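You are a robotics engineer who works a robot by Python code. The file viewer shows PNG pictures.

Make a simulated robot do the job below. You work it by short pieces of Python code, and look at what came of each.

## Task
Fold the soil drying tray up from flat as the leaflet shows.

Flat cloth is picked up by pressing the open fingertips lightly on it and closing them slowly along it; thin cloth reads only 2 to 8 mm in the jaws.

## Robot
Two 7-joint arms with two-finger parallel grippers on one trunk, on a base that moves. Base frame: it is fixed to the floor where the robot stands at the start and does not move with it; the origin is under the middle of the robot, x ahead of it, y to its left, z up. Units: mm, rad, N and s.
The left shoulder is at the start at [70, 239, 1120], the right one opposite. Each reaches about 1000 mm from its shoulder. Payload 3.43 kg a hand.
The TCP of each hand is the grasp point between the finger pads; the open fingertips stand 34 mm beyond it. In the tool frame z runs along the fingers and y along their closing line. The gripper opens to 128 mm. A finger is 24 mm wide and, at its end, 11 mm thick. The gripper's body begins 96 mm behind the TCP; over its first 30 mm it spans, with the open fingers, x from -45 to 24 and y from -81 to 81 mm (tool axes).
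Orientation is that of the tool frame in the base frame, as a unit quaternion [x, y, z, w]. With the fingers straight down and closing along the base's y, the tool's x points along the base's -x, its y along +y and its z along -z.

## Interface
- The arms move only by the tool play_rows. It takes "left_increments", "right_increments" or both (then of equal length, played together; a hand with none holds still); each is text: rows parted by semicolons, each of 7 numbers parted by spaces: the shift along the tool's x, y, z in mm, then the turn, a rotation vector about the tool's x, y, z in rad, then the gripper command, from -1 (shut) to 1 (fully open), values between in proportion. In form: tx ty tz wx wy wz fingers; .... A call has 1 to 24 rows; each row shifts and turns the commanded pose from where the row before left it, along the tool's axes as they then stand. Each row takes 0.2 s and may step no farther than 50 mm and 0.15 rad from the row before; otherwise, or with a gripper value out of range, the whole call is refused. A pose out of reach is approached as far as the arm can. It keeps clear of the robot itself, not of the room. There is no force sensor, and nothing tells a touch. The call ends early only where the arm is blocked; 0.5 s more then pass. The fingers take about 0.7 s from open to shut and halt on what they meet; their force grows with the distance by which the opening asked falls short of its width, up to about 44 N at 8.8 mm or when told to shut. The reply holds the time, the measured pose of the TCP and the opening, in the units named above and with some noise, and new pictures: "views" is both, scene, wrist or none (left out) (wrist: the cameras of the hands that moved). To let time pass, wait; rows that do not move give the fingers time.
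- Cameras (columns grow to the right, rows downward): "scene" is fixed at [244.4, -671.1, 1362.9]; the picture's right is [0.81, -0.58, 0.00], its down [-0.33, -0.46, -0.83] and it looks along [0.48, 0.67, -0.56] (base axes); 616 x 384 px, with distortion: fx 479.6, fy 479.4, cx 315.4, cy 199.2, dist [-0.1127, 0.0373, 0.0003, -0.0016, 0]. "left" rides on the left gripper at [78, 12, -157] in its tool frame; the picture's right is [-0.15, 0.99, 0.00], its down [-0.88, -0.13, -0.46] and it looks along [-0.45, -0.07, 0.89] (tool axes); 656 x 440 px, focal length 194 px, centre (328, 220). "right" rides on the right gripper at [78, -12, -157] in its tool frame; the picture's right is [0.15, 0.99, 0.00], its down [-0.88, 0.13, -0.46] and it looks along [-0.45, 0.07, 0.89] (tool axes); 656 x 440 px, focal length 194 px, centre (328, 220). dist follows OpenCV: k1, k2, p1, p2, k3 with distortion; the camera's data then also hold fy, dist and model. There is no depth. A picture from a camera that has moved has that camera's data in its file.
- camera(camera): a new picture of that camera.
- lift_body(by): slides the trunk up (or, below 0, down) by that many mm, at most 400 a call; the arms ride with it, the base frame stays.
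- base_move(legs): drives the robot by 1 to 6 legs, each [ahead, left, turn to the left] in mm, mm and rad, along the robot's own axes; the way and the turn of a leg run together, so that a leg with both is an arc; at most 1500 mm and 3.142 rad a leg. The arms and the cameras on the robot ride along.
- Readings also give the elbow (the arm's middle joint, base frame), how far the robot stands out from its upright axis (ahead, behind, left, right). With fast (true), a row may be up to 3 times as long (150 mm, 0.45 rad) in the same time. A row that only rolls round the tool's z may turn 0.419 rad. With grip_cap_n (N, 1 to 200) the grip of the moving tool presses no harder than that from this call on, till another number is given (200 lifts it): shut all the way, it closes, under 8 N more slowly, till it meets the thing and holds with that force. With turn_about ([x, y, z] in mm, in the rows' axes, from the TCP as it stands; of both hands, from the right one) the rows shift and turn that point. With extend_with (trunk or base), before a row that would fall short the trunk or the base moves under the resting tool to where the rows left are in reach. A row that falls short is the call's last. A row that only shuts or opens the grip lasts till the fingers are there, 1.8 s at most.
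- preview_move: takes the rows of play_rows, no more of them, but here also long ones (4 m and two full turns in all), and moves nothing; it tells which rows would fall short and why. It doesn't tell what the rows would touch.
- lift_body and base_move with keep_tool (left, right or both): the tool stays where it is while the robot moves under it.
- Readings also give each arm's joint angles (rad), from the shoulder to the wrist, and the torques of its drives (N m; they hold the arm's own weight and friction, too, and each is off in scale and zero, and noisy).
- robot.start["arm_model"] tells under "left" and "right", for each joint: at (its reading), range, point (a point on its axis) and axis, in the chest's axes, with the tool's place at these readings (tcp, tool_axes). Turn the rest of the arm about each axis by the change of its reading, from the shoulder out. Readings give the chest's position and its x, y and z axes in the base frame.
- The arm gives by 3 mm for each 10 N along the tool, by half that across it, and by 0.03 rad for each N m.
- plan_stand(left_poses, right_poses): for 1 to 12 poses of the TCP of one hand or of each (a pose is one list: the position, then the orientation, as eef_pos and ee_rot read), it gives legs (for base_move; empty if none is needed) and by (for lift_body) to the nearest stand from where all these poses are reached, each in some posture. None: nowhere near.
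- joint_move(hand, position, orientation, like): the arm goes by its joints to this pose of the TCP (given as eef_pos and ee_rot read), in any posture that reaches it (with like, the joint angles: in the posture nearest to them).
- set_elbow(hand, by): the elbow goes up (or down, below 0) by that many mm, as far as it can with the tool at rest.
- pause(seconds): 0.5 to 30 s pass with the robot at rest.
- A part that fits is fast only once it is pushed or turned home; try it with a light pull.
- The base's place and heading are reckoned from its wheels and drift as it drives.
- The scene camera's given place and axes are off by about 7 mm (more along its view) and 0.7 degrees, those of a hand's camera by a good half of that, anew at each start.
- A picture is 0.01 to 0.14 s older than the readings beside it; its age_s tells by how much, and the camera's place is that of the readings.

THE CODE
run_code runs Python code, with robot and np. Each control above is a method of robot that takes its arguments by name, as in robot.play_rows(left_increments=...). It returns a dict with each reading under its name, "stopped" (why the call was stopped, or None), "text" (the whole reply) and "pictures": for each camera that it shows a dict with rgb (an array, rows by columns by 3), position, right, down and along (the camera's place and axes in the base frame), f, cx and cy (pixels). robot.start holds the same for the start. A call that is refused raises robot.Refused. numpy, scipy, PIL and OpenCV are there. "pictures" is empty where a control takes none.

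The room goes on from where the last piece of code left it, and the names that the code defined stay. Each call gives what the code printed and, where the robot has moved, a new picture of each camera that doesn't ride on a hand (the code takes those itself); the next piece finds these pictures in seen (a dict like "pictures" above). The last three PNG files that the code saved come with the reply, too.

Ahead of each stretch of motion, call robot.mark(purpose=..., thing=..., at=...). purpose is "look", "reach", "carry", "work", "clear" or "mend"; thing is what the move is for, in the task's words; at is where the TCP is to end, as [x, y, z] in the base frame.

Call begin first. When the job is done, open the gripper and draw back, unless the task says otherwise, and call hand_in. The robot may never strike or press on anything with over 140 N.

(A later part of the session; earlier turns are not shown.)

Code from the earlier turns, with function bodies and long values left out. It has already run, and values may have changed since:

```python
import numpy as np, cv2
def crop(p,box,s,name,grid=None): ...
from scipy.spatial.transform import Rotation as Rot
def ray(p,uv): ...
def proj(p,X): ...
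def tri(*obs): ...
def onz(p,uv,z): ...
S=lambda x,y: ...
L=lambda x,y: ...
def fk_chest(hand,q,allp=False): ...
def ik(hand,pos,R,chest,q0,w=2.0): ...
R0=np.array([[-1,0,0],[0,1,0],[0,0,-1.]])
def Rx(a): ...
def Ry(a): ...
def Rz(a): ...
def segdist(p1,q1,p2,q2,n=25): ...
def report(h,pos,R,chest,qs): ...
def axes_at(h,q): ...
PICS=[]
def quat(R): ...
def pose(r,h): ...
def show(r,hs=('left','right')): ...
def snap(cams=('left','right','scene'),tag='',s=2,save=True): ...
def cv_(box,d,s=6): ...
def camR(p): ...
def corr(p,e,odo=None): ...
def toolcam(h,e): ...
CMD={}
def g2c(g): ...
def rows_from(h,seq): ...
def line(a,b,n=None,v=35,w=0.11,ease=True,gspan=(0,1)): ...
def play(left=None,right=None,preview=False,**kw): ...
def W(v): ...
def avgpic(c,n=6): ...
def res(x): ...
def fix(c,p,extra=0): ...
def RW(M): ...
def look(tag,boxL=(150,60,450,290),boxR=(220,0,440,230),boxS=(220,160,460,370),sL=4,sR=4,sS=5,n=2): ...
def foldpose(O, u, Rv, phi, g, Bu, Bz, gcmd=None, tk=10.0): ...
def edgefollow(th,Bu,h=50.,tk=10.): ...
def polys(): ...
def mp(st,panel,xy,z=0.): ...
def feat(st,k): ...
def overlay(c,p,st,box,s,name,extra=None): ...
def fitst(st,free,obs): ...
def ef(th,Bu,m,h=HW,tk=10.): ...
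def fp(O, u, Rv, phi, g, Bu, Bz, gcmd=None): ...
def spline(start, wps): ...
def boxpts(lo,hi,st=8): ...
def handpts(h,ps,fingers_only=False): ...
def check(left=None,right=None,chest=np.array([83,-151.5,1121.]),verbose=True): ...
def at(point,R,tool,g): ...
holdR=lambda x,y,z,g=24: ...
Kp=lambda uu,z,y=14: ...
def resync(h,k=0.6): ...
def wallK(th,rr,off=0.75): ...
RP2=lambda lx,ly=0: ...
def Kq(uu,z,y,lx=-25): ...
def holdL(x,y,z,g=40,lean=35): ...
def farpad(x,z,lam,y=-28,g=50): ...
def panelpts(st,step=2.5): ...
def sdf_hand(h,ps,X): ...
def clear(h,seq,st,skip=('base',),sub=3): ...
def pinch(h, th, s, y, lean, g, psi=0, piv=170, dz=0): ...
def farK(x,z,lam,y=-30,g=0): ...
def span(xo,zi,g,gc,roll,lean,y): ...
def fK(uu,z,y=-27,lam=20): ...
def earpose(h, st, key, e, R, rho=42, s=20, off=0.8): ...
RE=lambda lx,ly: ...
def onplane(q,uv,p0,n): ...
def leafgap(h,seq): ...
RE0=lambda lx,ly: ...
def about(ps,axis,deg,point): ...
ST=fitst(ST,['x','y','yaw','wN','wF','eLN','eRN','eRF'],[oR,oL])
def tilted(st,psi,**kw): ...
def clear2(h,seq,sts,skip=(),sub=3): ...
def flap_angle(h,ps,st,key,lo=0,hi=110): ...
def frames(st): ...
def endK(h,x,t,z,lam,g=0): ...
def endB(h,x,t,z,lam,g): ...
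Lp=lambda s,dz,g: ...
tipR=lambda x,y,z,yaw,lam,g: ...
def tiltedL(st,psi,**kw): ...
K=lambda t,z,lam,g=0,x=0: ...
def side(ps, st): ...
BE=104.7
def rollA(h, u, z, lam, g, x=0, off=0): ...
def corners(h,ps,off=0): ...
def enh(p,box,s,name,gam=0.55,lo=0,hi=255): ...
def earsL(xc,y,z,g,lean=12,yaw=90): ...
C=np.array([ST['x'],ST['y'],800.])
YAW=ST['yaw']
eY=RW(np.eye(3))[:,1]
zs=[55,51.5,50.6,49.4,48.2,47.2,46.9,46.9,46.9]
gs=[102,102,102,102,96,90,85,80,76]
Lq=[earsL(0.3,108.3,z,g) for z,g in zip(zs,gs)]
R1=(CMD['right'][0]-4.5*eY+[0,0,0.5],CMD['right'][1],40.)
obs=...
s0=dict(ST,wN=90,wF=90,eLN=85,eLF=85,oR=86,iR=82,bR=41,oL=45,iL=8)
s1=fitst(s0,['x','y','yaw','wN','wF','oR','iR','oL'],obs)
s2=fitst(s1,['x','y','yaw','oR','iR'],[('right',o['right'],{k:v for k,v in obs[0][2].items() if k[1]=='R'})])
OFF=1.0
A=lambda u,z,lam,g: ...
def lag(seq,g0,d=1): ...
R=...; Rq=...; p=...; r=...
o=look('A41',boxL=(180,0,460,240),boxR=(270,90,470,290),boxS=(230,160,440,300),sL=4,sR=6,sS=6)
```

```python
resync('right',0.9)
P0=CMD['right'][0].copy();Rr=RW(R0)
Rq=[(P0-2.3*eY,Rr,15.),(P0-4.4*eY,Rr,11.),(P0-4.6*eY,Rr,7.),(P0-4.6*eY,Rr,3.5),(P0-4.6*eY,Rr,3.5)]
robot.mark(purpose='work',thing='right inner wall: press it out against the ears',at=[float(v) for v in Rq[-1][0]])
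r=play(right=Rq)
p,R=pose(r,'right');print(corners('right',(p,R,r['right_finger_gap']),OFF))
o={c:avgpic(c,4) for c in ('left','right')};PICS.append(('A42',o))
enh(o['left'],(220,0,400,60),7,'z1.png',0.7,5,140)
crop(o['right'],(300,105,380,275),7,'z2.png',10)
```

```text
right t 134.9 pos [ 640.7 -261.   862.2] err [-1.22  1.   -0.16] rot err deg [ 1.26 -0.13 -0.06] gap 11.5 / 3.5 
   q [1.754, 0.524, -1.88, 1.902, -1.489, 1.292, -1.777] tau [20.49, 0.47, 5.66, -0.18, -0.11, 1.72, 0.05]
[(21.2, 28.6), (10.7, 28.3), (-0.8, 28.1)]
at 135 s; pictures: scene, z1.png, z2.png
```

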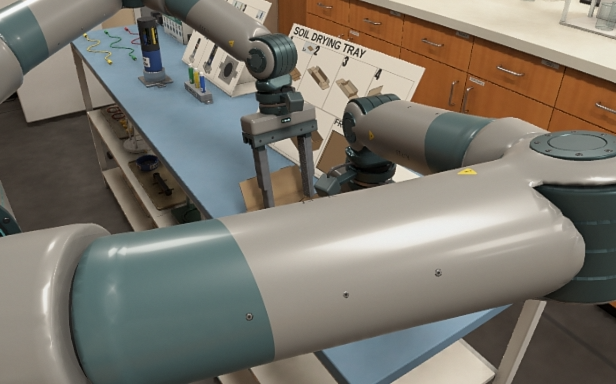

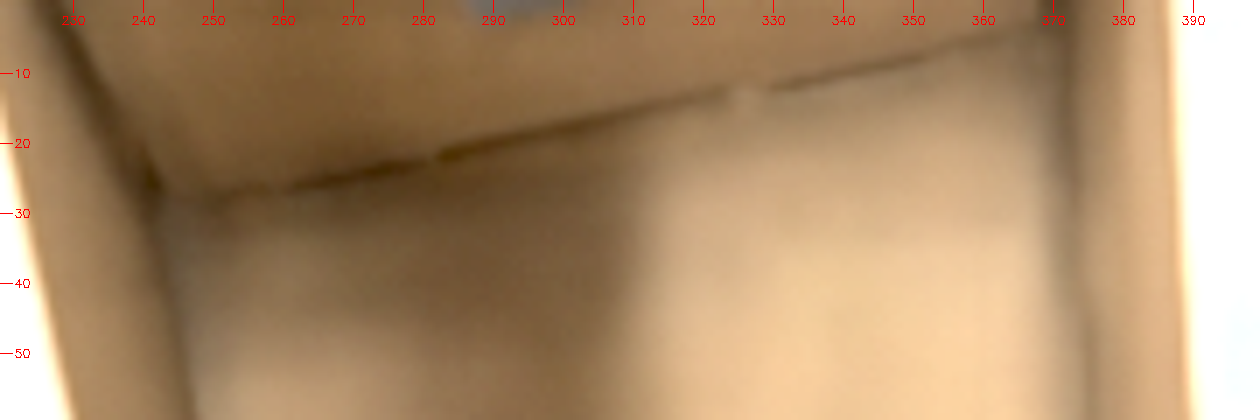

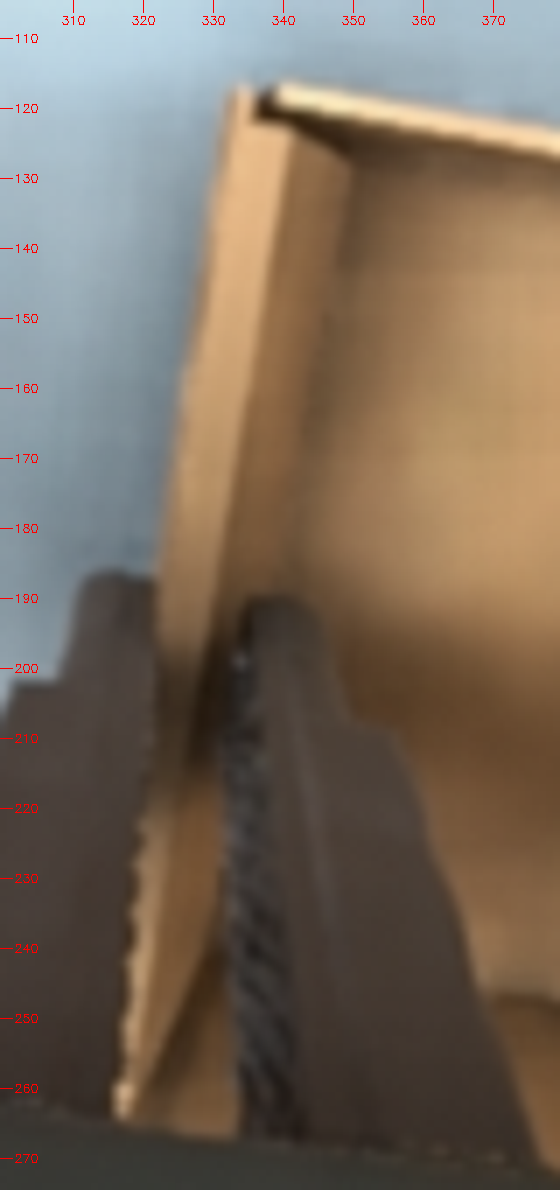

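```python
OFF=0.
def forkB(h,s,lam,g,uB=-1.0,x=0,off=0,dz=0):
    # the outer pad's face passes through the wall's top outer edge, s mm above the finger's tip
    l=np.radians(lam);return endB(h,x,off-(uB+s*np.sin(l)),52.5-s*np.cos(l)+dz,lam,g)
F=lambda s,lam,g,**k:forkB('right',s,lam,g,**k)
Rq=[F(25,0,17,uB=-1.6),F(28,-2,21,uB=-1.8),F(32,-4.5,25,uB=-1.8),F(36.5,-7,25,uB=-1.6),F(39,-8,25,uB=-1.3)]
for ps in Rq: print(corners('right',ps))
print(corners('right',F(39,-8,13)))
check(None,Rq)
play(right=Rq,preview=True)
obs=[('right',o['right'],{'iRN':(349.8,128),'jRN':(341,122.5),'oRN':(333.5,117.5),'wRN':(339,118)}),('left',o['left'],{'iRF':(242.5,26.5)})]
s2=fitst(dict(s1,oR=89,iR=170,bR=85),['x','y','oR','iR','bR'],obs)
for k in ('oRN','jRN','iRN','iRF'): 
    v=Rz(-YAW)@(feat(s2,k)-C);print(k,'x',v[0].round(1),'u',(BE+v[1]).round(1),'z',v[2].round(1))
```

```text
[(25.9, 27.5), (15.4, 27.5), (-1.6, 27.5)]
[(28.7, 23.4), (18.2, 23.8), (-2.8, 24.5)]
[(31.1, 17.8), (20.6, 18.6), (-4.3, 20.6)]
[(29.2, 11.9), (18.8, 13.2), (-6.0, 16.3)]
[(28.4, 8.9), (18.0, 10.4), (-6.7, 13.9)]
[(16.8, 10.6), (6.4, 12.1), (-6.4, 13.9)]
1 gap hands 56 | L [646. -44. 880.] zmin 44.4 step 0 0.0 | R [ 641. -257.  862.] zmin 27.5 step 5 0.0
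2 gap hands 51 | L [646. -44. 880.] zmin 44.4 step 0 0.0 | R [ 641. -255.  858.] zmin 23.4 step 4 0.035
3 gap hands 50 | L [646. -44. 880.] zmin 44.4 step 0 0.0 | R [ 641. -253.  854.] zmin 17.8 step 5 0.044
4 gap hands 53 | L [646. -44. 880.] zmin 44.4 step 0 0.0 | R [ 641. -254.  848.] zmin 11.9 step 5 0.044
5 gap hands 52 | L [646. -44. 880.] zmin 44.4 step 0 0.0 | R [ 641. -254.  846.] zmin 8.9 step 3 0.017
every row is in reach
{'x': 642.6, 'y': -157.7, 'yaw': -1.3, 'wN': 89.0, 'eRN': 100.0, 'eLN': 85.0, 'wF': 91.6, 'eRF': 95.0, 'eLF': 85.0, 'oL': 34.3, 'iL': 8.0, 'oR': 88.0, 'iR': 165.2, 'bR': 88.1} rms px 0.91 max 1.4
oRN x -72.0 u 0.0 z 52.3
jRN x -69.0 u 4.7 z 52.6
iRN x -66.1 u 19.2 z 4.7
iRF x 64.3 u 19.1 z 4.7
at 135 s; pictures: scene
```

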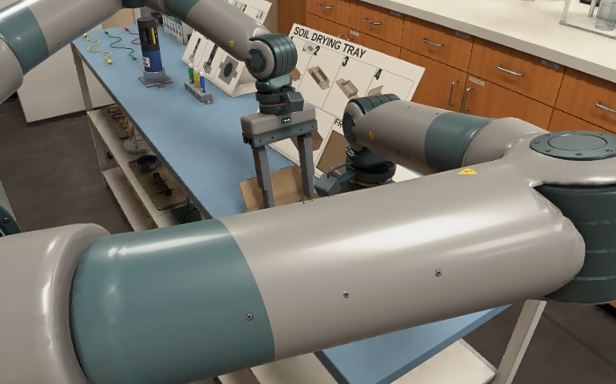

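```python
Rq=[F(25,0,18,uB=-1.4),F(28,-2,22,uB=-1.6),F(32,-4.5,27,uB=-1.6),F(36,-7,27,uB=-1.4),F(38,-9,27,uB=-1.2)]
robot.mark(purpose='mend',thing='right inner wall: grip lower so that its tabs slide to the slots',at=[float(v) for v in Rq[-1][0]])
r=play(right=Rq)
p,R=pose(r,'right');print(corners('right',(p,R,r['right_finger_gap'])))
o={c:avgpic(c,3) for c in ('left','right')};PICS.append(('A43',o))
enh(o['left'],(220,0,400,60),7,'z1.png',0.7,5,140)
crop(o['right'],(290,105,390,275),7,'z2.png',10)
```

```text
right t 137.2 pos [ 639.3 -253.6  846. ] err [-2.15 -0.93 -0.44] rot err deg [ 0.17  0.   -0.18] gap 26.7 / 27 
   q [1.773, 0.391, -1.953, 1.845, -1.492, 1.382, -1.714] tau [21.7, 0.36, 6.57, -0.88, -0.18, 0.23, 0.14]
[(28.9, 8.7), (18.5, 10.4), (-7.9, 14.5)]
at 137 s; pictures: scene, z1.png, z2.png
```

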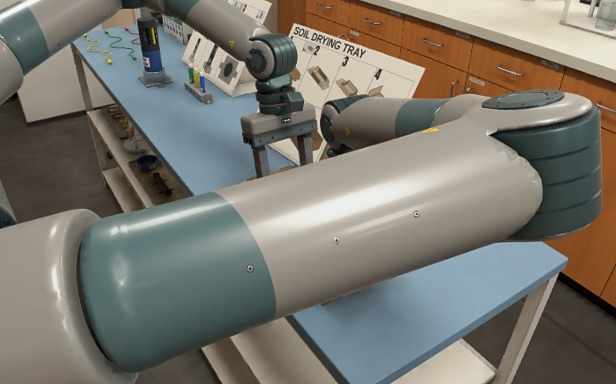

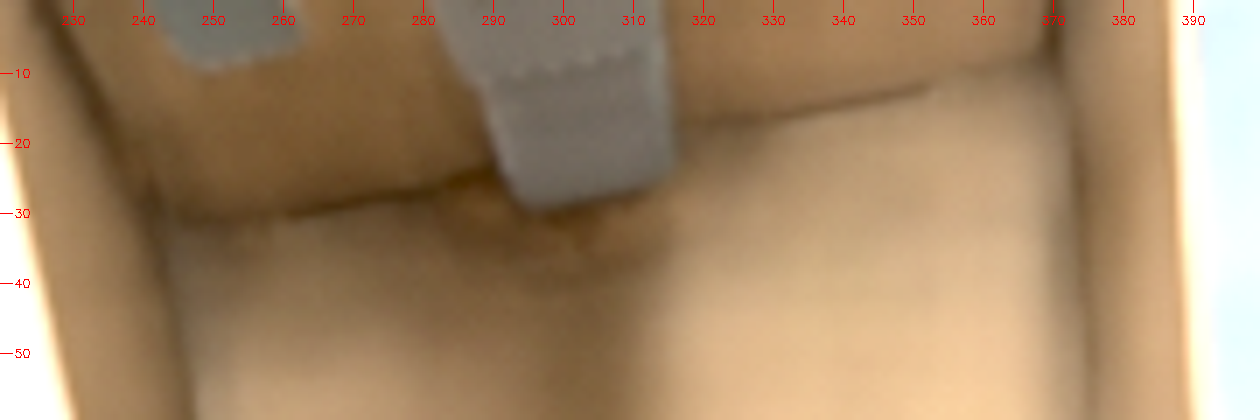

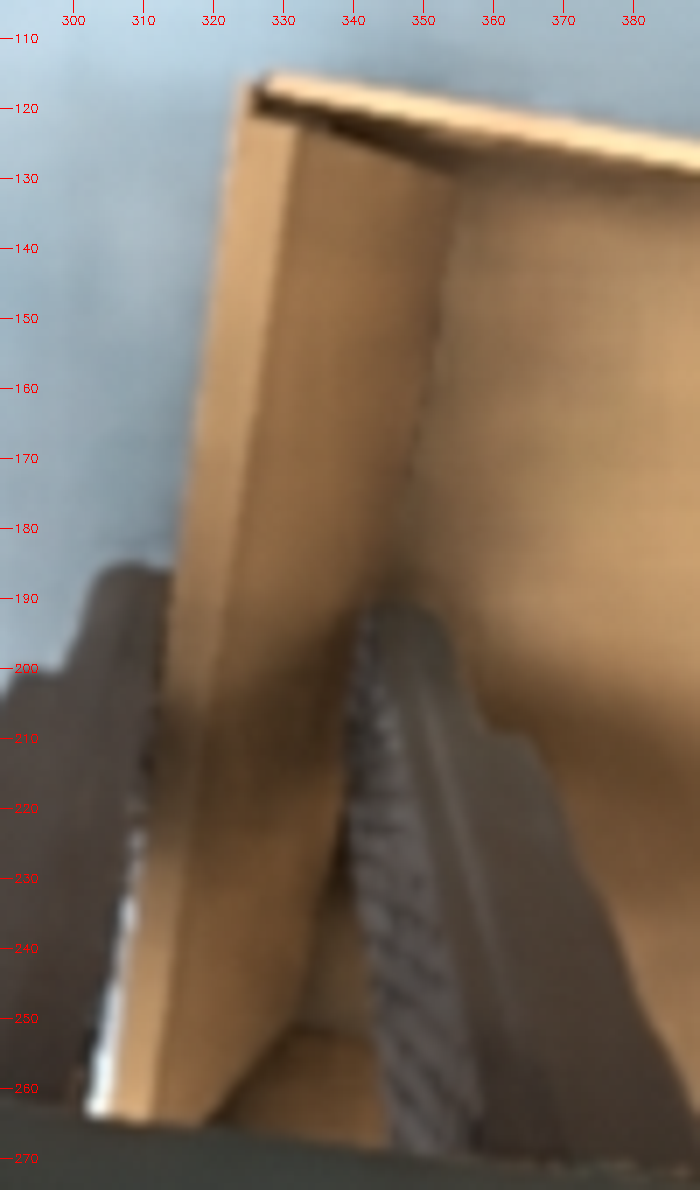

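```python
resync('right',0.5)
P0=CMD['right'][0].copy();Rr=CMD['right'][1];ay=Rr[:,1]
Rq=[(P0-s*ay,Rr,g) for s,g in ((2.0,27),(4.0,22.5),(5.6,18),(6.1,14),(6.1,10.5),(6.1,10.5))]
robot.mark(purpose='work',thing='right inner wall: press it out against the ears',at=[float(v) for v in Rq[-1][0]])
r=play(right=Rq,grip_cap_n=20)
p,R=pose(r,'right');print(corners('right',(p,R,r['right_finger_gap'])))
o={c:avgpic(c,3) for c in ('left','right')};PICS.append(('A44',o))
enh(o['left'],(220,0,400,60),7,'z1.png',0.7,5,140)
crop(o['right'],(290,105,390,275),7,'z2.png',10)
```

```text
right t 139.1 pos [ 640.3 -260.4  845.5] err [ 0.06 -1.24 -1.67] rot err deg [ 0.11 -0.01 -0.23] gap 11.8 / 10.5 
   q [1.773, 0.407, -1.955, 1.852, -1.497, 1.384, -1.721] tau [22.41, -1.19, 7.54, -1.39, -0.27, -0.56, 0.14]
[(14.7, 9.4), (4.4, 11.0), (-7.3, 12.8)]
at 139 s; pictures: scene, z1.png, z2.png
```

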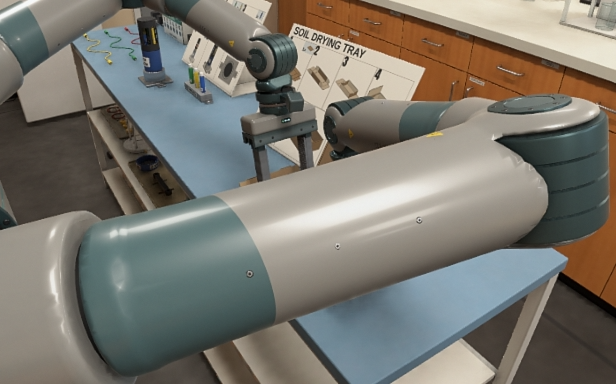

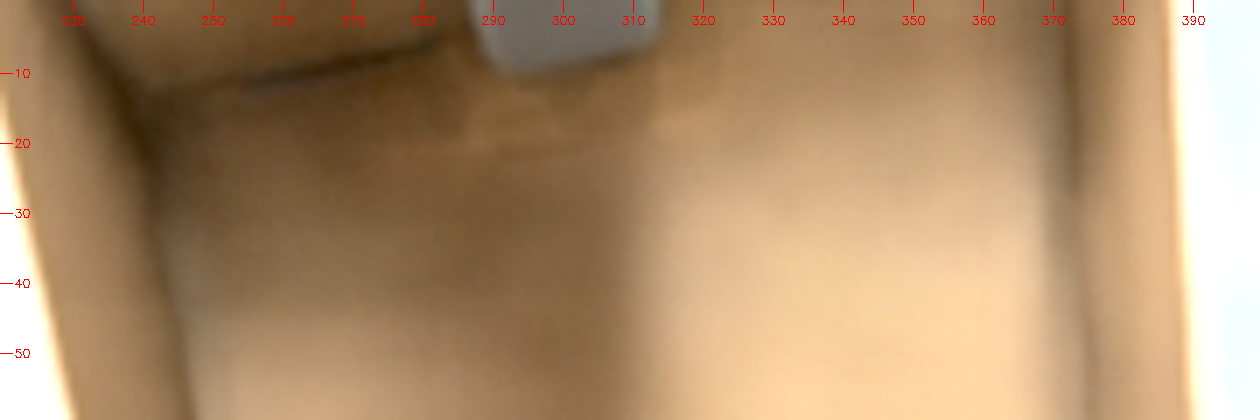

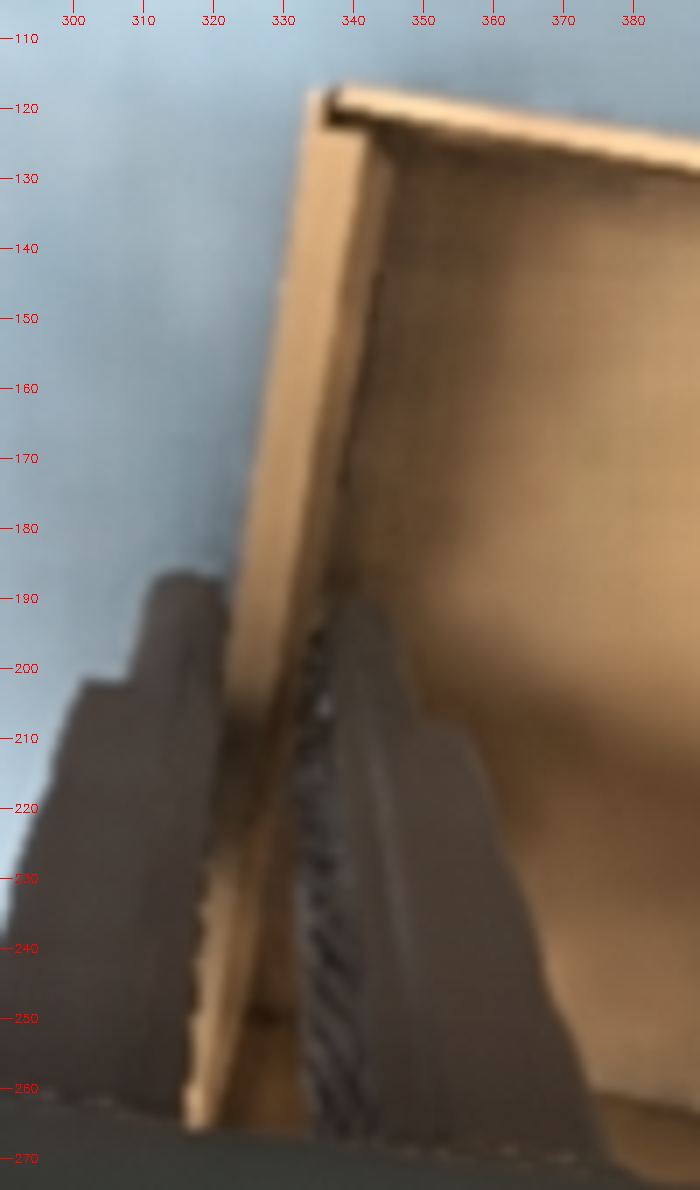

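```python
resync('right',0.8)
P0=CMD['right'][0].copy();Rr=CMD['right'][1]
Rq=[(P0+[0,0,-s],Rr,10.5) for s in (2.5,5,6.5)]
robot.mark(purpose='work',thing='right inner wall: press it down so the tabs click',at=[float(v) for v in Rq[-1][0]])
r=play(right=Rq)
p,R=pose(r,'right');print(corners('right',(p,R,r['right_finger_gap'])));print(r['text'][:1500])
o={c:avgpic(c,3) for c in ('left','right')};PICS.append(('A45',o))
enh(o['left'],(220,0,400,60),7,'z1.png',0.7,5,140)
crop(o['right'],(290,105,390,275),7,'z2.png',10)
```

```text
right t 139.8 pos [ 640.3 -260.4  845.2] err [ 0.01 -0.25  5.87] rot err deg [-0.07 -0.11  0.02] gap 11.9 / 10.5 
   q [1.772, 0.407, -1.955, 1.85, -1.499, 1.384, -1.721] tau [16.55, -2.01, 4.76, -0.65, -0.15, -1.6, 0.17]
[(14.7, 9.1), (4.3, 10.7), (-7.4, 12.5)]
clock: 139.8
left_eef_pos: [646.6, -41.9, 882.6]
left_ee_rot: [-0.697, 0.709, -0.075, -0.077]
left_finger_gap: 75.6
left_joint angles: [1.874, 0.578, -2.011, 1.906, -1.328, 1.038, -0.379]
left_joint torques: [20.46, -6.09, 8.57, -1.61, 0.12, 0.09, 0.13]
left_elbow: [509.7, 298.4, 1220.9]
right_eef_pos: [640.3, -260.4, 845.2]
right_ee_rot: [0.012, 0.997, -0.078, 0.0]
right_finger_gap: 11.9
right_joint angles: [1.772, 0.407, -1.955, 1.85, -1.499, 1.384, -1.721]
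right_joint torques: [16.55, -2.01, 4.76, -0.65, -0.15, -1.6, 0.17]
right_elbow: [549.0, -532.9, 1190.9]
right joints allow a turn about the tool's z of: [4.712, -1.222]
trunk travel left (down, up): [-600.0, 340.0]
robot x, y, heading: [83.0, -146.6, -0.002]
stands out: [633.0, 299.0, 528.0, 456.0]
chest position: [82.9, -150.0, 1120.6]
chest axes: [[1.0, -0.0003, -0.0027], [0.0003, 1.0, 0.0], [0.0027, 0.0, 1.0]]
at 140 s; pictures: scene, z1.png, z2.png
```

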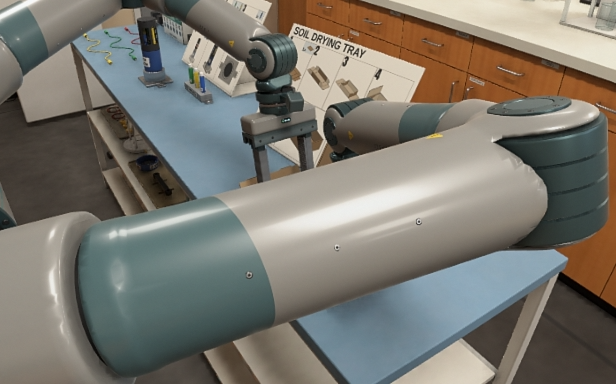

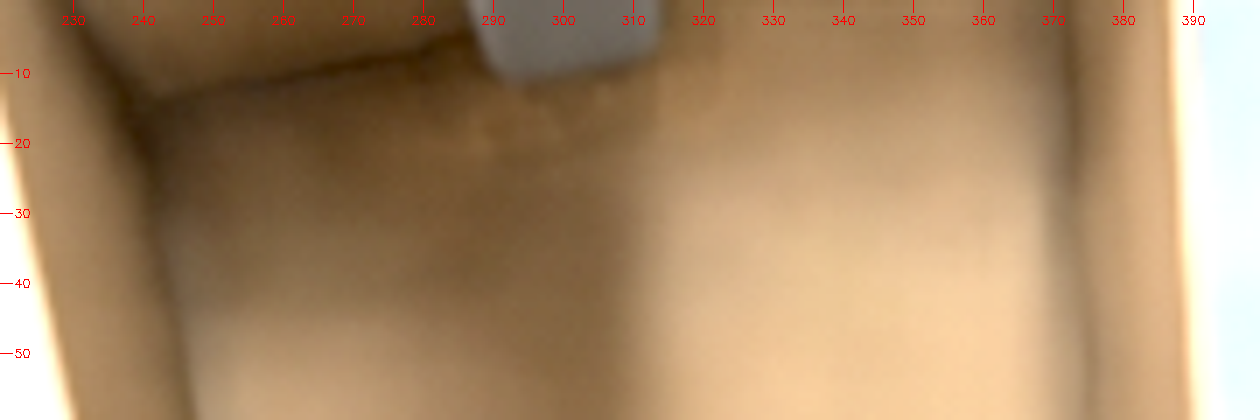

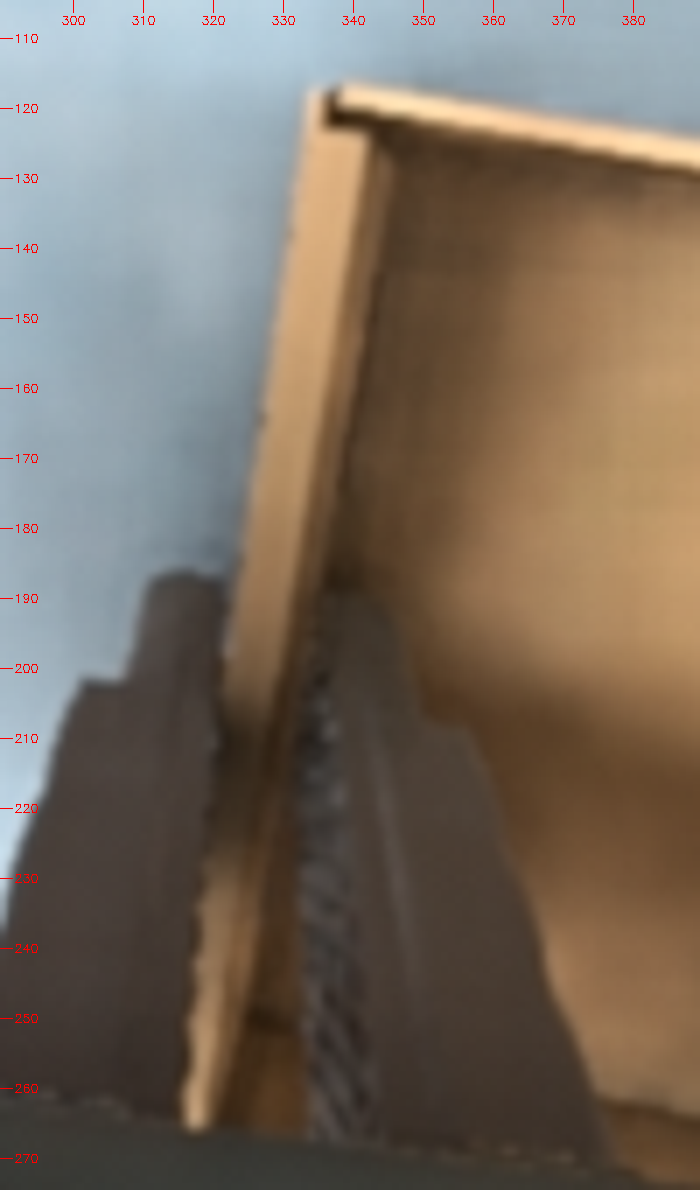

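```python
P0=CMD['right'][0].copy();Rr=CMD['right'][1]
Rq=[(P0,Rr,15.),(P0+[0,0,2.5],Rr,22.),(P0+[0,0,5],Rr,22.)]
robot.mark(purpose='clear',thing='right inner wall: let go and check that it holds',at=[float(v) for v in Rq[-1][0]])
r=play(right=Rq)
p,R=pose(r,'right');print(corners('right',(p,R,r['right_finger_gap'])))
o={c:avgpic(c,3) for c in ('left','right')};PICS.append(('A46',o))
enh(o['left'],(220,0,400,60),7,'z1.png',0.7,5,140)
crop(o['right'],(290,105,390,275),7,'z2.png',10)
```

```text
right t 141.2 pos [ 640.4 -259.7  843.3] err [ 0.11  0.45 -1.03] rot err deg [-0.18  0.12  0.  ] gap 22.5 / 22.0 
   q [1.77, 0.403, -1.957, 1.848, -1.497, 1.388, -1.721] tau [23.07, 0.21, 7.83, -0.83, 0.04, 0.29, 0.08]
[(20.6, 6.3), (10.2, 8.0), (-12.0, 11.5)]
at 141 s; pictures: scene, z1.png, z2.png
```

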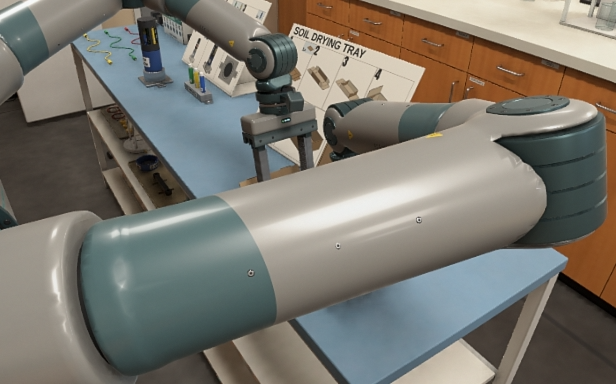

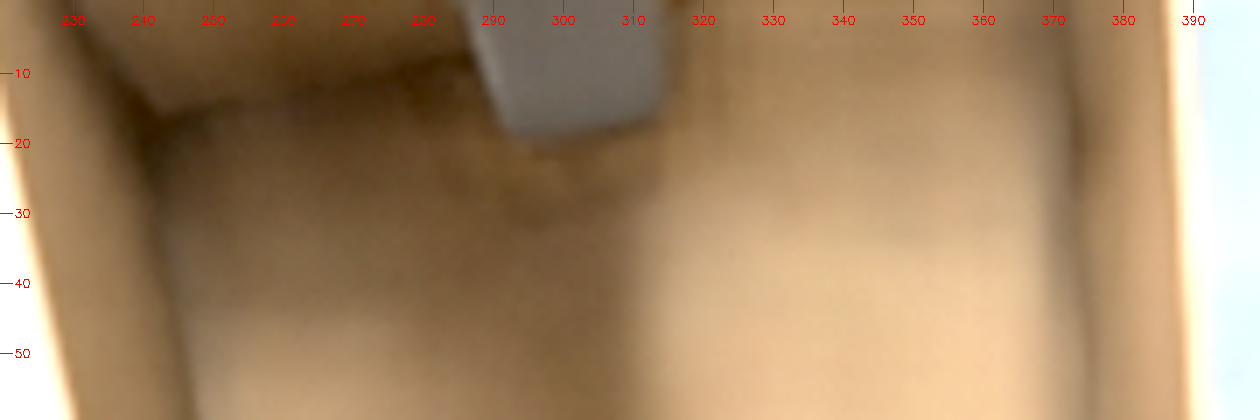

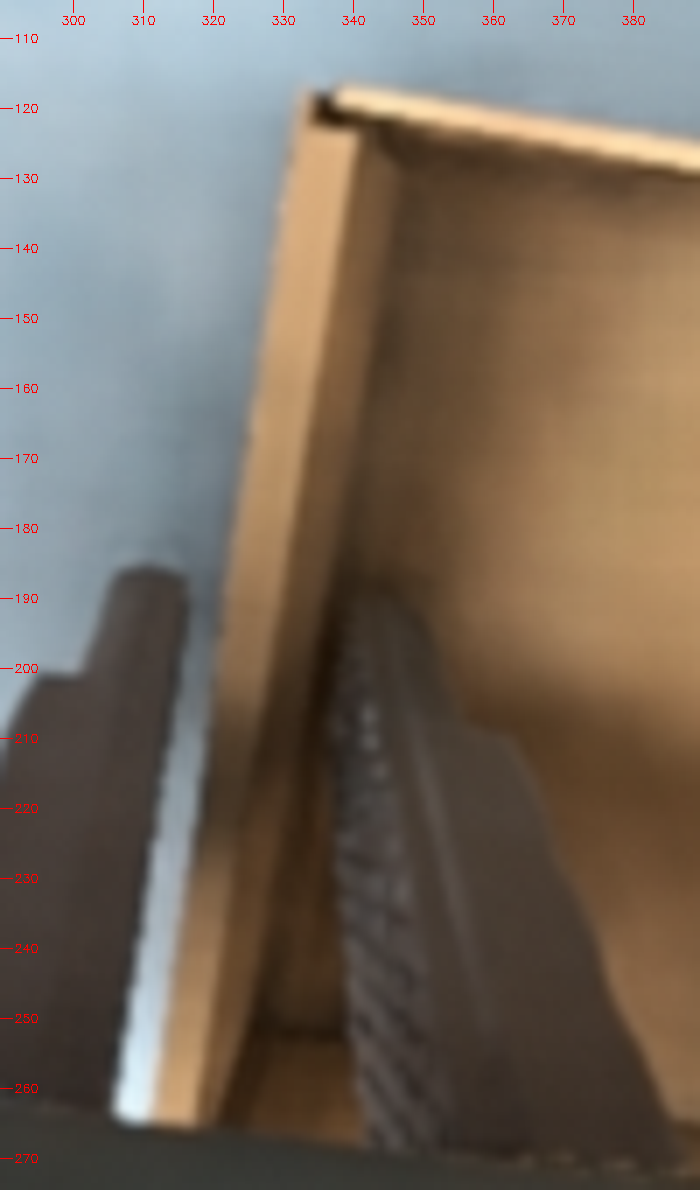

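```python
o=look('A47',boxL=(230,170,430,290),boxR=(420,110,600,290),boxS=(220,150,340,230),sL=6,sR=6,sS=9)
```

```text
at 141 s; pictures: L_A47.png, R_A47.png, S_A47.png
```

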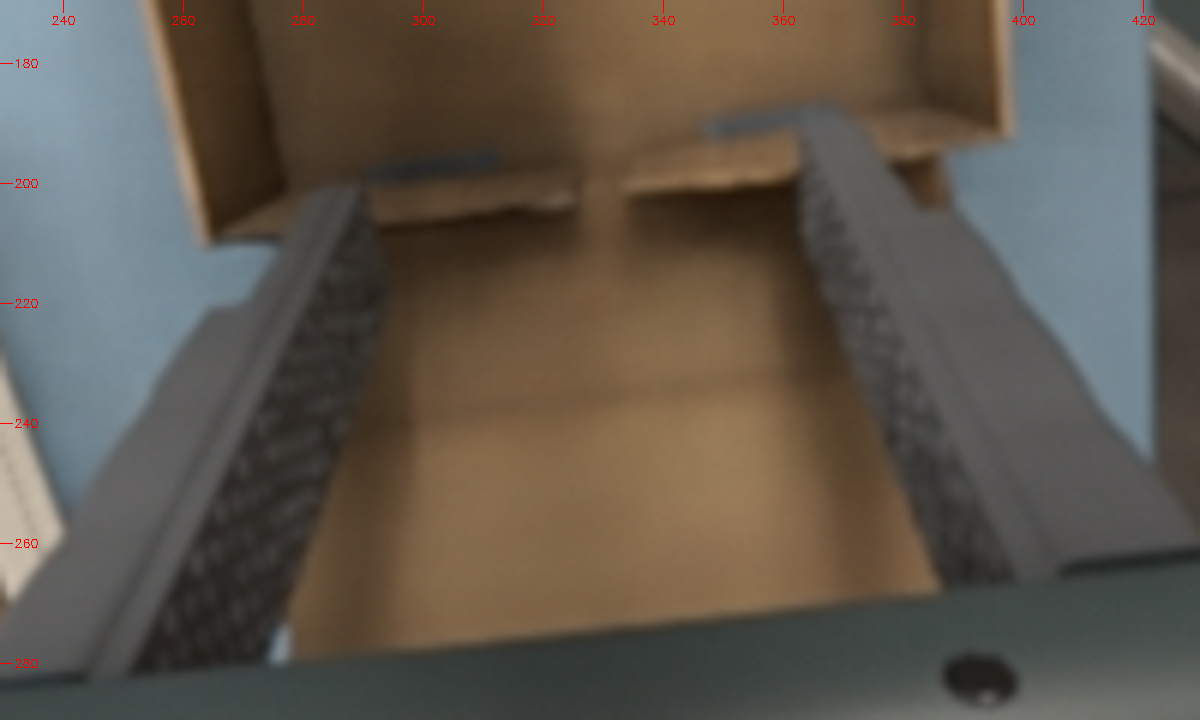

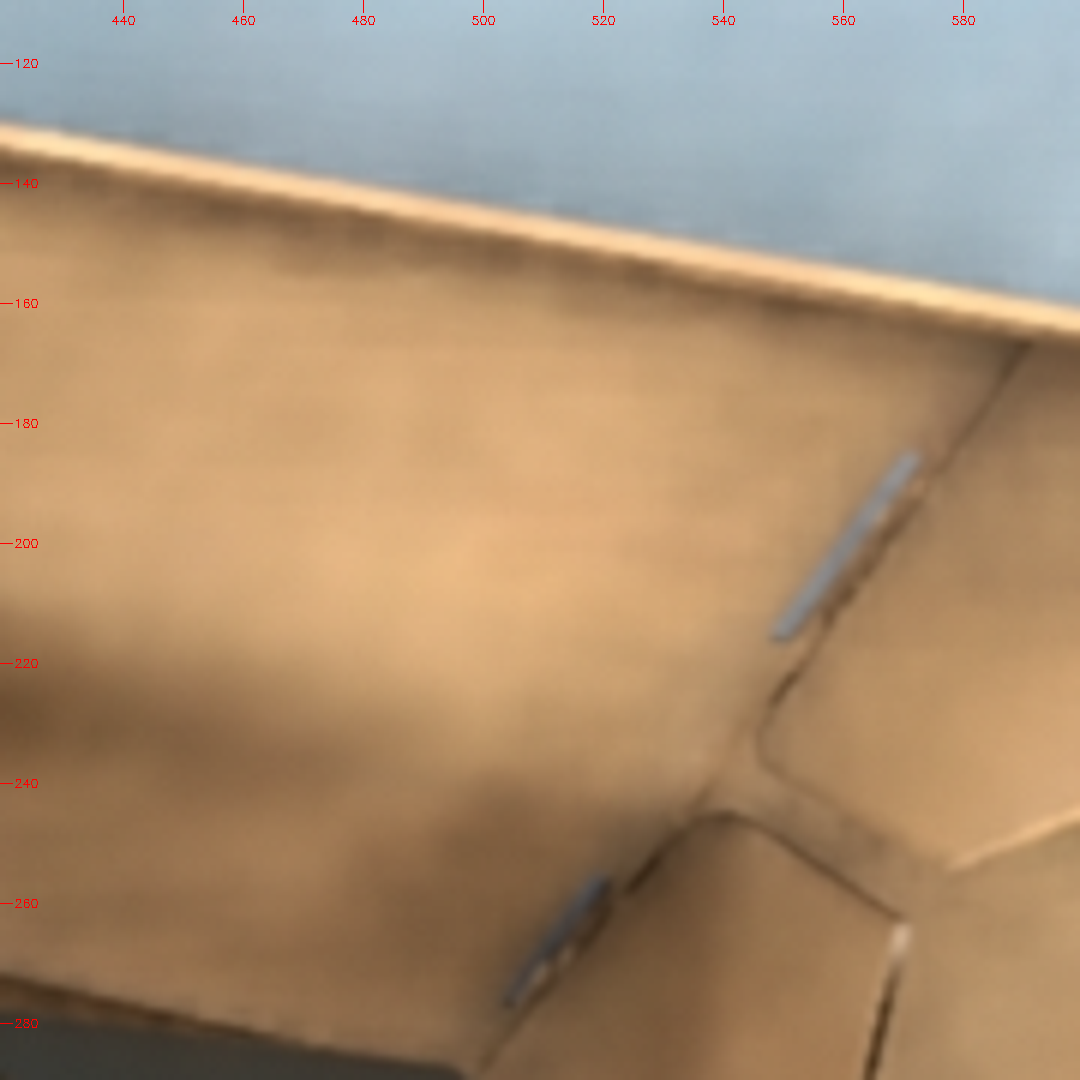

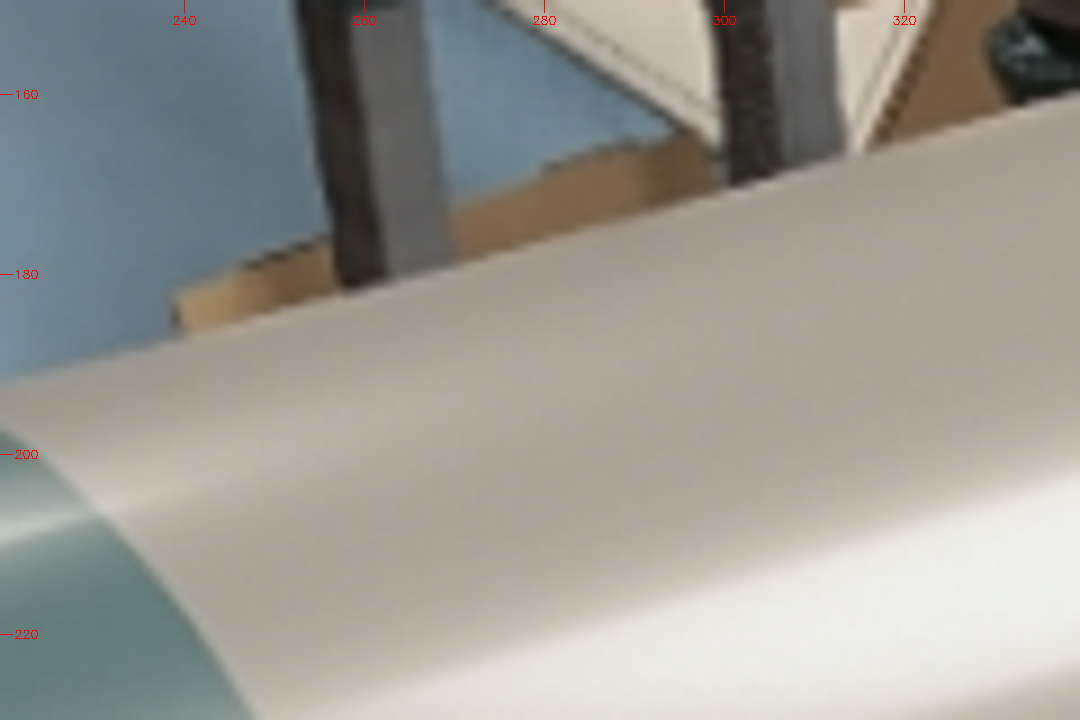

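```python
obs=[('scene',o['scene'],cv_((220,150),{'iLN':(172,295),'iLF':(676,128)},9)),
     ('left',o['left'],cv_((230,170),{'wLF':(208,240),'wLN':(1008,134),'sLF':(435,166),'bLF':(287,193),'eLF':(573,203),'eLN':(626,187)},6)),
     ('right',o['right'],cv_((420,110),{'sLN':(846,547),'sLF':(558,941),'eLN':(950,868),'eLF':(906,925),'bLF':(478,1070)},6))]
s1=fitst(dict(ST,wN=89,wF=90,eLN=86,eLF=86,oL=40,iL=10,oR=89,iR=180,bR=90,eRN=90,eRF=90),['x','y','yaw','wN','wF','eLN','eLF','oL'],obs)
print((Rz(-YAW)@(feat(s1,'iLN')-C)).round(1))
ST=dict(s1,x=ST['x'],y=ST['y'],yaw=ST['yaw'])
resync('right',0.7)
Rh=F(42,-4,8.4,uB=-1.1)
Rq=[(p,R,22.) for p,R,g in line(CMD['right'],Rh,n=2,ease=False)]+[(Rh[0],Rh[1],g) for g in (22,14,6,6)]
p,R=pose(r,'left');Lh=tuple(CMD['left'])
def KL(t,z,lam,yaw=0,g=0,x=0):
    return at(W([x,BE+t,z]),RW(Rx(-lam)@Rz(yaw)@R0),(0,-10.5*np.cos(np.radians(yaw)),34),g)
L0=(p+[0,0,0.5],Lh[1],76.)
mv=spline(L0,[(3,earsL(0,118,88,76,14,82)),(7,KL(62,108,24,52)),(11,KL(108,84,33,22)),(14,KL(108,48,39,3)),(16,KL(86,30,41))])
mv=[(a,b,76. if i<4 else 0.) for i,(a,b,g) in enumerate(mv)]
Lq=[Lh]*5+[L0]+mv
mx=max(Rot.from_matrix(a[1]@b[1].T).magnitude() for a,b in zip(mv[1:],mv[:-1]));print('max turn',mx)
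for oL in (35,44,52): clear('left',Lq,dict(ST,oL=oL,iL=11),sub=2)
leafgap('left',Lq);check(Lq,Rq);play(left=Lq,right=Rq,preview=True)
q=np.array(r['left_joint angles']);ch=np.array(r['chest position'])
for ps in mv[::3]:
    q,e1,e2=ik('left',ps[0],ps[1],ch,q);print(q.round(2),round(e1,1),round(e2,3))
```

```text
{'x': 642.6, 'y': -158.1, 'yaw': -1.2, 'wN': 90.4, 'eRN': 90.0, 'eLN': 87.4, 'wF': 90.2, 'eRF': 90.0, 'eLF': 86.0, 'oL': 37.9, 'iL': 10.0, 'oR': 89.0, 'iR': 180.0, 'bR': 90.0} rms px 0.93 max 2.6
[-66.  183.7  72.9]
max turn 0.15951412303644857
left 1:0eLF 2:0eLF 3:0eLF 4:0eLF 5:0eLF 6:2eLF 7:10eLF 8:23eLF 9:37eLF 10:40iL 11:39iL 12:33iL 13:30iL 14:30iL 15:31iL 16:31iL 17:29iL 18:25iL 19:25iL 20:30iL 21:33iL 22:25iL
left 1:0eLF 2:0eLF 3:0eLF 4:0eLF 5:0eLF 6:2eLF 7:10eLF 8:23eLF 9:32iL 10:25iL 11:23iL 12:18iL 13:18iL 14:24iL 15:26iL 16:28iL 17:33iL 18:35iL 19:39iL 20:46iL 21:48iL 22:41iL
left 1:0eLF 2:0eLF 3:0eLF 4:0eLF 5:0eLF 6:2eLF 7:10eLF 8:19iL 9:20iL 10:11iL 11:9iL 12:7iL 13:15iL 14:21iL 15:25iL 16:34iL 17:43iL 18:48iL 19:53iL 20:60iL 21:60iL 22:53iL
leaflet gap [107, 107, 107, 107, 107, 107, 112, 120, 126, 130, 151, 154, 157, 159, 160, 155, 150, 143, 130, 116, 107, 103]
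1 gap hands 60 | L [646. -44. 880.] zmin 44.4 step 0 0.0 | R [ 641. -261.  844.] zmin 7.6 step 1 0.043
2 gap hands 62 | L [646. -44. 880.] zmin 44.4 step 0 0.0 | R [ 641. -262.  844.] zmin 8.8 step 1 0.043
3 gap hands 62 | L [646. -44. 880.] zmin 44.4 step 0 0.0 | R [ 641. -262.  844.] zmin 8.8 step 0 0.0
4 gap hands 62 | L [646. -44. 880.] zmin 44.4 step 0 0.0 | R [ 641. -262.  844.] zmin 9.1 step 0 0.0
5 gap hands 62 | L [646. -44. 880.] zmin 44.4 step 0 0.0 | R [ 641. -262.  844.] zmin 9.3 step 0 0.0
6 gap hands 66 | L [647. -42. 883.] zmin 47.3 step 4 0.0 | R [ 641. -262.  844.] zmin 9.3 step 0 0.0
7 gap hands 77 | L [647. -40. 894.] zmin 58.2 step 11 0.033 | R [ 641. -262.  844.] zmin 9.3 step 0 0.0
8 gap hands 81 | L [646. -37. 910.] zmin 73.0 step 16 0.049 | R [ 641. -262.  844.] zmin 9.3 step 0 0.0
9 gap hands 87 | L [646. -33. 921.] zmin 83.5 step 12 0.063 | R [ 641. -262.  844.] zmin 9.3 step 0 0.0
10 gap hands 102 | L [645. -24. 927.] zmin 88.1 step 11 0.1 | R [ 641. -262.  844.] zmin 9.3 step 0 0.0
11 gap hands 130 | L [644.  -9. 932.] zmin 95.3 step 16 0.143 | R [ 641. -262.  844.] zmin 9.3 step 0 0.0
12 gap hands 156 | L [643.   9. 936.] zmin 98.6 step 18 0.16 | R [ 641. -262.  844.] zmin 9.3 step 0 0.0
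13 gap hands 171 | L [642.  25. 937.] zmin 99.8 step 16 0.15 | R [ 641. -262.  844.] zmin 9.3 step 0 0.0
14 gap hands 186 | L [642.  41. 935.] zmin 96.9 step 16 0.138 | R [ 641. -262.  844.] zmin 9.3 step 0 0.0
15 gap hands 203 | L [643.  58. 927.] zmin 89.9 step 19 0.141 | R [ 641. -262.  844.] zmin 9.3 step 0 0.0
16 gap hands 218 | L [644.  72. 918.] zmin 80.6 step 17 0.138 | R [ 641. -262.  844.] zmin 9.3 step 0 0.0
17 gap hands 227 | L [645.  79. 908.] zmin 71.1 step 12 0.13 | R [ 641. -262.  844.] zmin 9.3 step 0 0.0
18 gap hands 231 | L [646.  81. 895.] zmin 59.8 step 12 0.135 | R [ 641. -262.  844.] zmin 9.3 step 0 0.0
19 gap hands 236 | L [647.  82. 881.] zmin 46.3 step 15 0.13 | R [ 641. -262.  844.] zmin 9.3 step 0 0.0
20 gap hands 241 | L [648.  83. 868.] zmin 34.1 step 13 0.083 | R [ 641. -262.  844.] zmin 9.3 step 0 0.0
21 gap hands 236 | L [648.  73. 856.] zmin 23.1 step 15 0.041 | R [ 641. -262.  844.] zmin 9.3 step 0 0.0
22 gap hands 229 | L [648.  61. 849.] zmin 15.9 step 14 0.022 | R [ 641. -262.  844.] zmin 9.3 step 0 0.0
every row is in reach
[ 1.88  0.59 -2.    1.9  -1.31  1.06 -0.43] 0.0 0.0
[ 1.9   0.66 -1.94  1.91 -1.25  1.09 -0.69] 0.0 0.0
[ 1.83  0.85 -1.84  1.92 -1.19  1.1  -1.29] 0.0 0.0
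[ 1.71  0.99 -1.77  1.89 -1.14  1.08 -1.88] 0.0 0.0
[ 1.55  1.04 -1.7   1.84 -1.08  1.02 -2.41] 0.0 0.0
[ 1.46  1.01 -1.68  1.82 -1.07  0.93 -2.59] 0.0 0.0
at 141 s; pictures: scene
```

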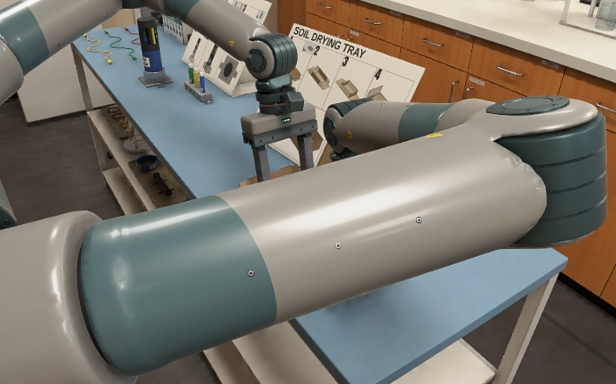

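```python
mv=spline(L0,[(3,earsL(0,117,88,76,14,79)),(7,KL(58,108,23,50)),(11,KL(100,84,32,21)),(14,KL(98,48,39,3)),(16,KL(76,31,41))])
mv=[(a,b,76. if i<4 else 0.) for i,(a,b,g) in enumerate(mv)]
Lq=[Lh]*5+[L0]+mv
mx=max(Rot.from_matrix(a[1]@b[1].T).magnitude() for a,b in zip(mv[1:],mv[:-1]));print('max turn',mx)
for oL in (37,52): clear('left',Lq,dict(ST,oL=oL,iL=11),sub=2)
if mx<0.1495:
    robot.mark(purpose='reach',thing='left end wall and inner wall (right hand holds the finished right end)',at=[float(v) for v in Lq[-1][0]])
    r=play(left=Lq,right=Rq)
    p,R=pose(r,'right');print(corners('right',(p,R,r['right_finger_gap'])))
    o=look('A48',boxL=(140,100,400,300),boxR=(300,100,656,320),boxS=(200,130,340,230),sL=5,sR=4,sS=7)
```

```text
max turn 0.14742390950516363
left 1:0eLF 2:0eLF 3:0eLF 4:0eLF 5:0eLF 6:2eLF 7:9eLF 8:23eLF 9:37eLF 10:35iL 11:36iL 12:30iL 13:28iL 14:27iL 15:28iL 16:26iL 17:23iL 18:18iL 19:19iL 20:25iL 21:28iL 22:19iL
left 1:0eLF 2:0eLF 3:0eLF 4:0eLF 5:0eLF 6:2eLF 7:9eLF 8:19iL 9:18iL 10:10iL 11:9iL 12:7iL 13:13iL 14:19iL 15:22iL 16:28iL 17:35iL 18:40iL 19:45iL 20:52iL 21:50iL 22:43iL
left t 147.6 pos [648.7  51.3 849.5] err [ 0.88 -0.08 -0.27] rot err deg [ 0.4   0.02 -0.03] gap 0.0 / 0.0 
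   q [1.499, 1.0, -1.714, 1.848, -1.082, 0.902, -2.557] tau [21.84, -2.68, 12.29, -0.17, 0.31, -0.6, 0.27]
right t 147.6 pos [ 642.8 -260.   844.1] err [ 1.54  1.65 -0.13] rot err deg [ 0.44 -0.05 -0.06] gap 8.1 / 6 
   q [1.759, 0.466, -1.929, 1.876, -1.506, 1.321, -1.749] tau [21.9, -0.46, 7.04, -0.59, -0.15, 0.38, 0.15]
[(16.6, 9.3), (6.1, 9.9), (-1.9, 10.4)]
at 148 s; pictures: scene, L_A48.png, R_A48.png, S_A48.png
```

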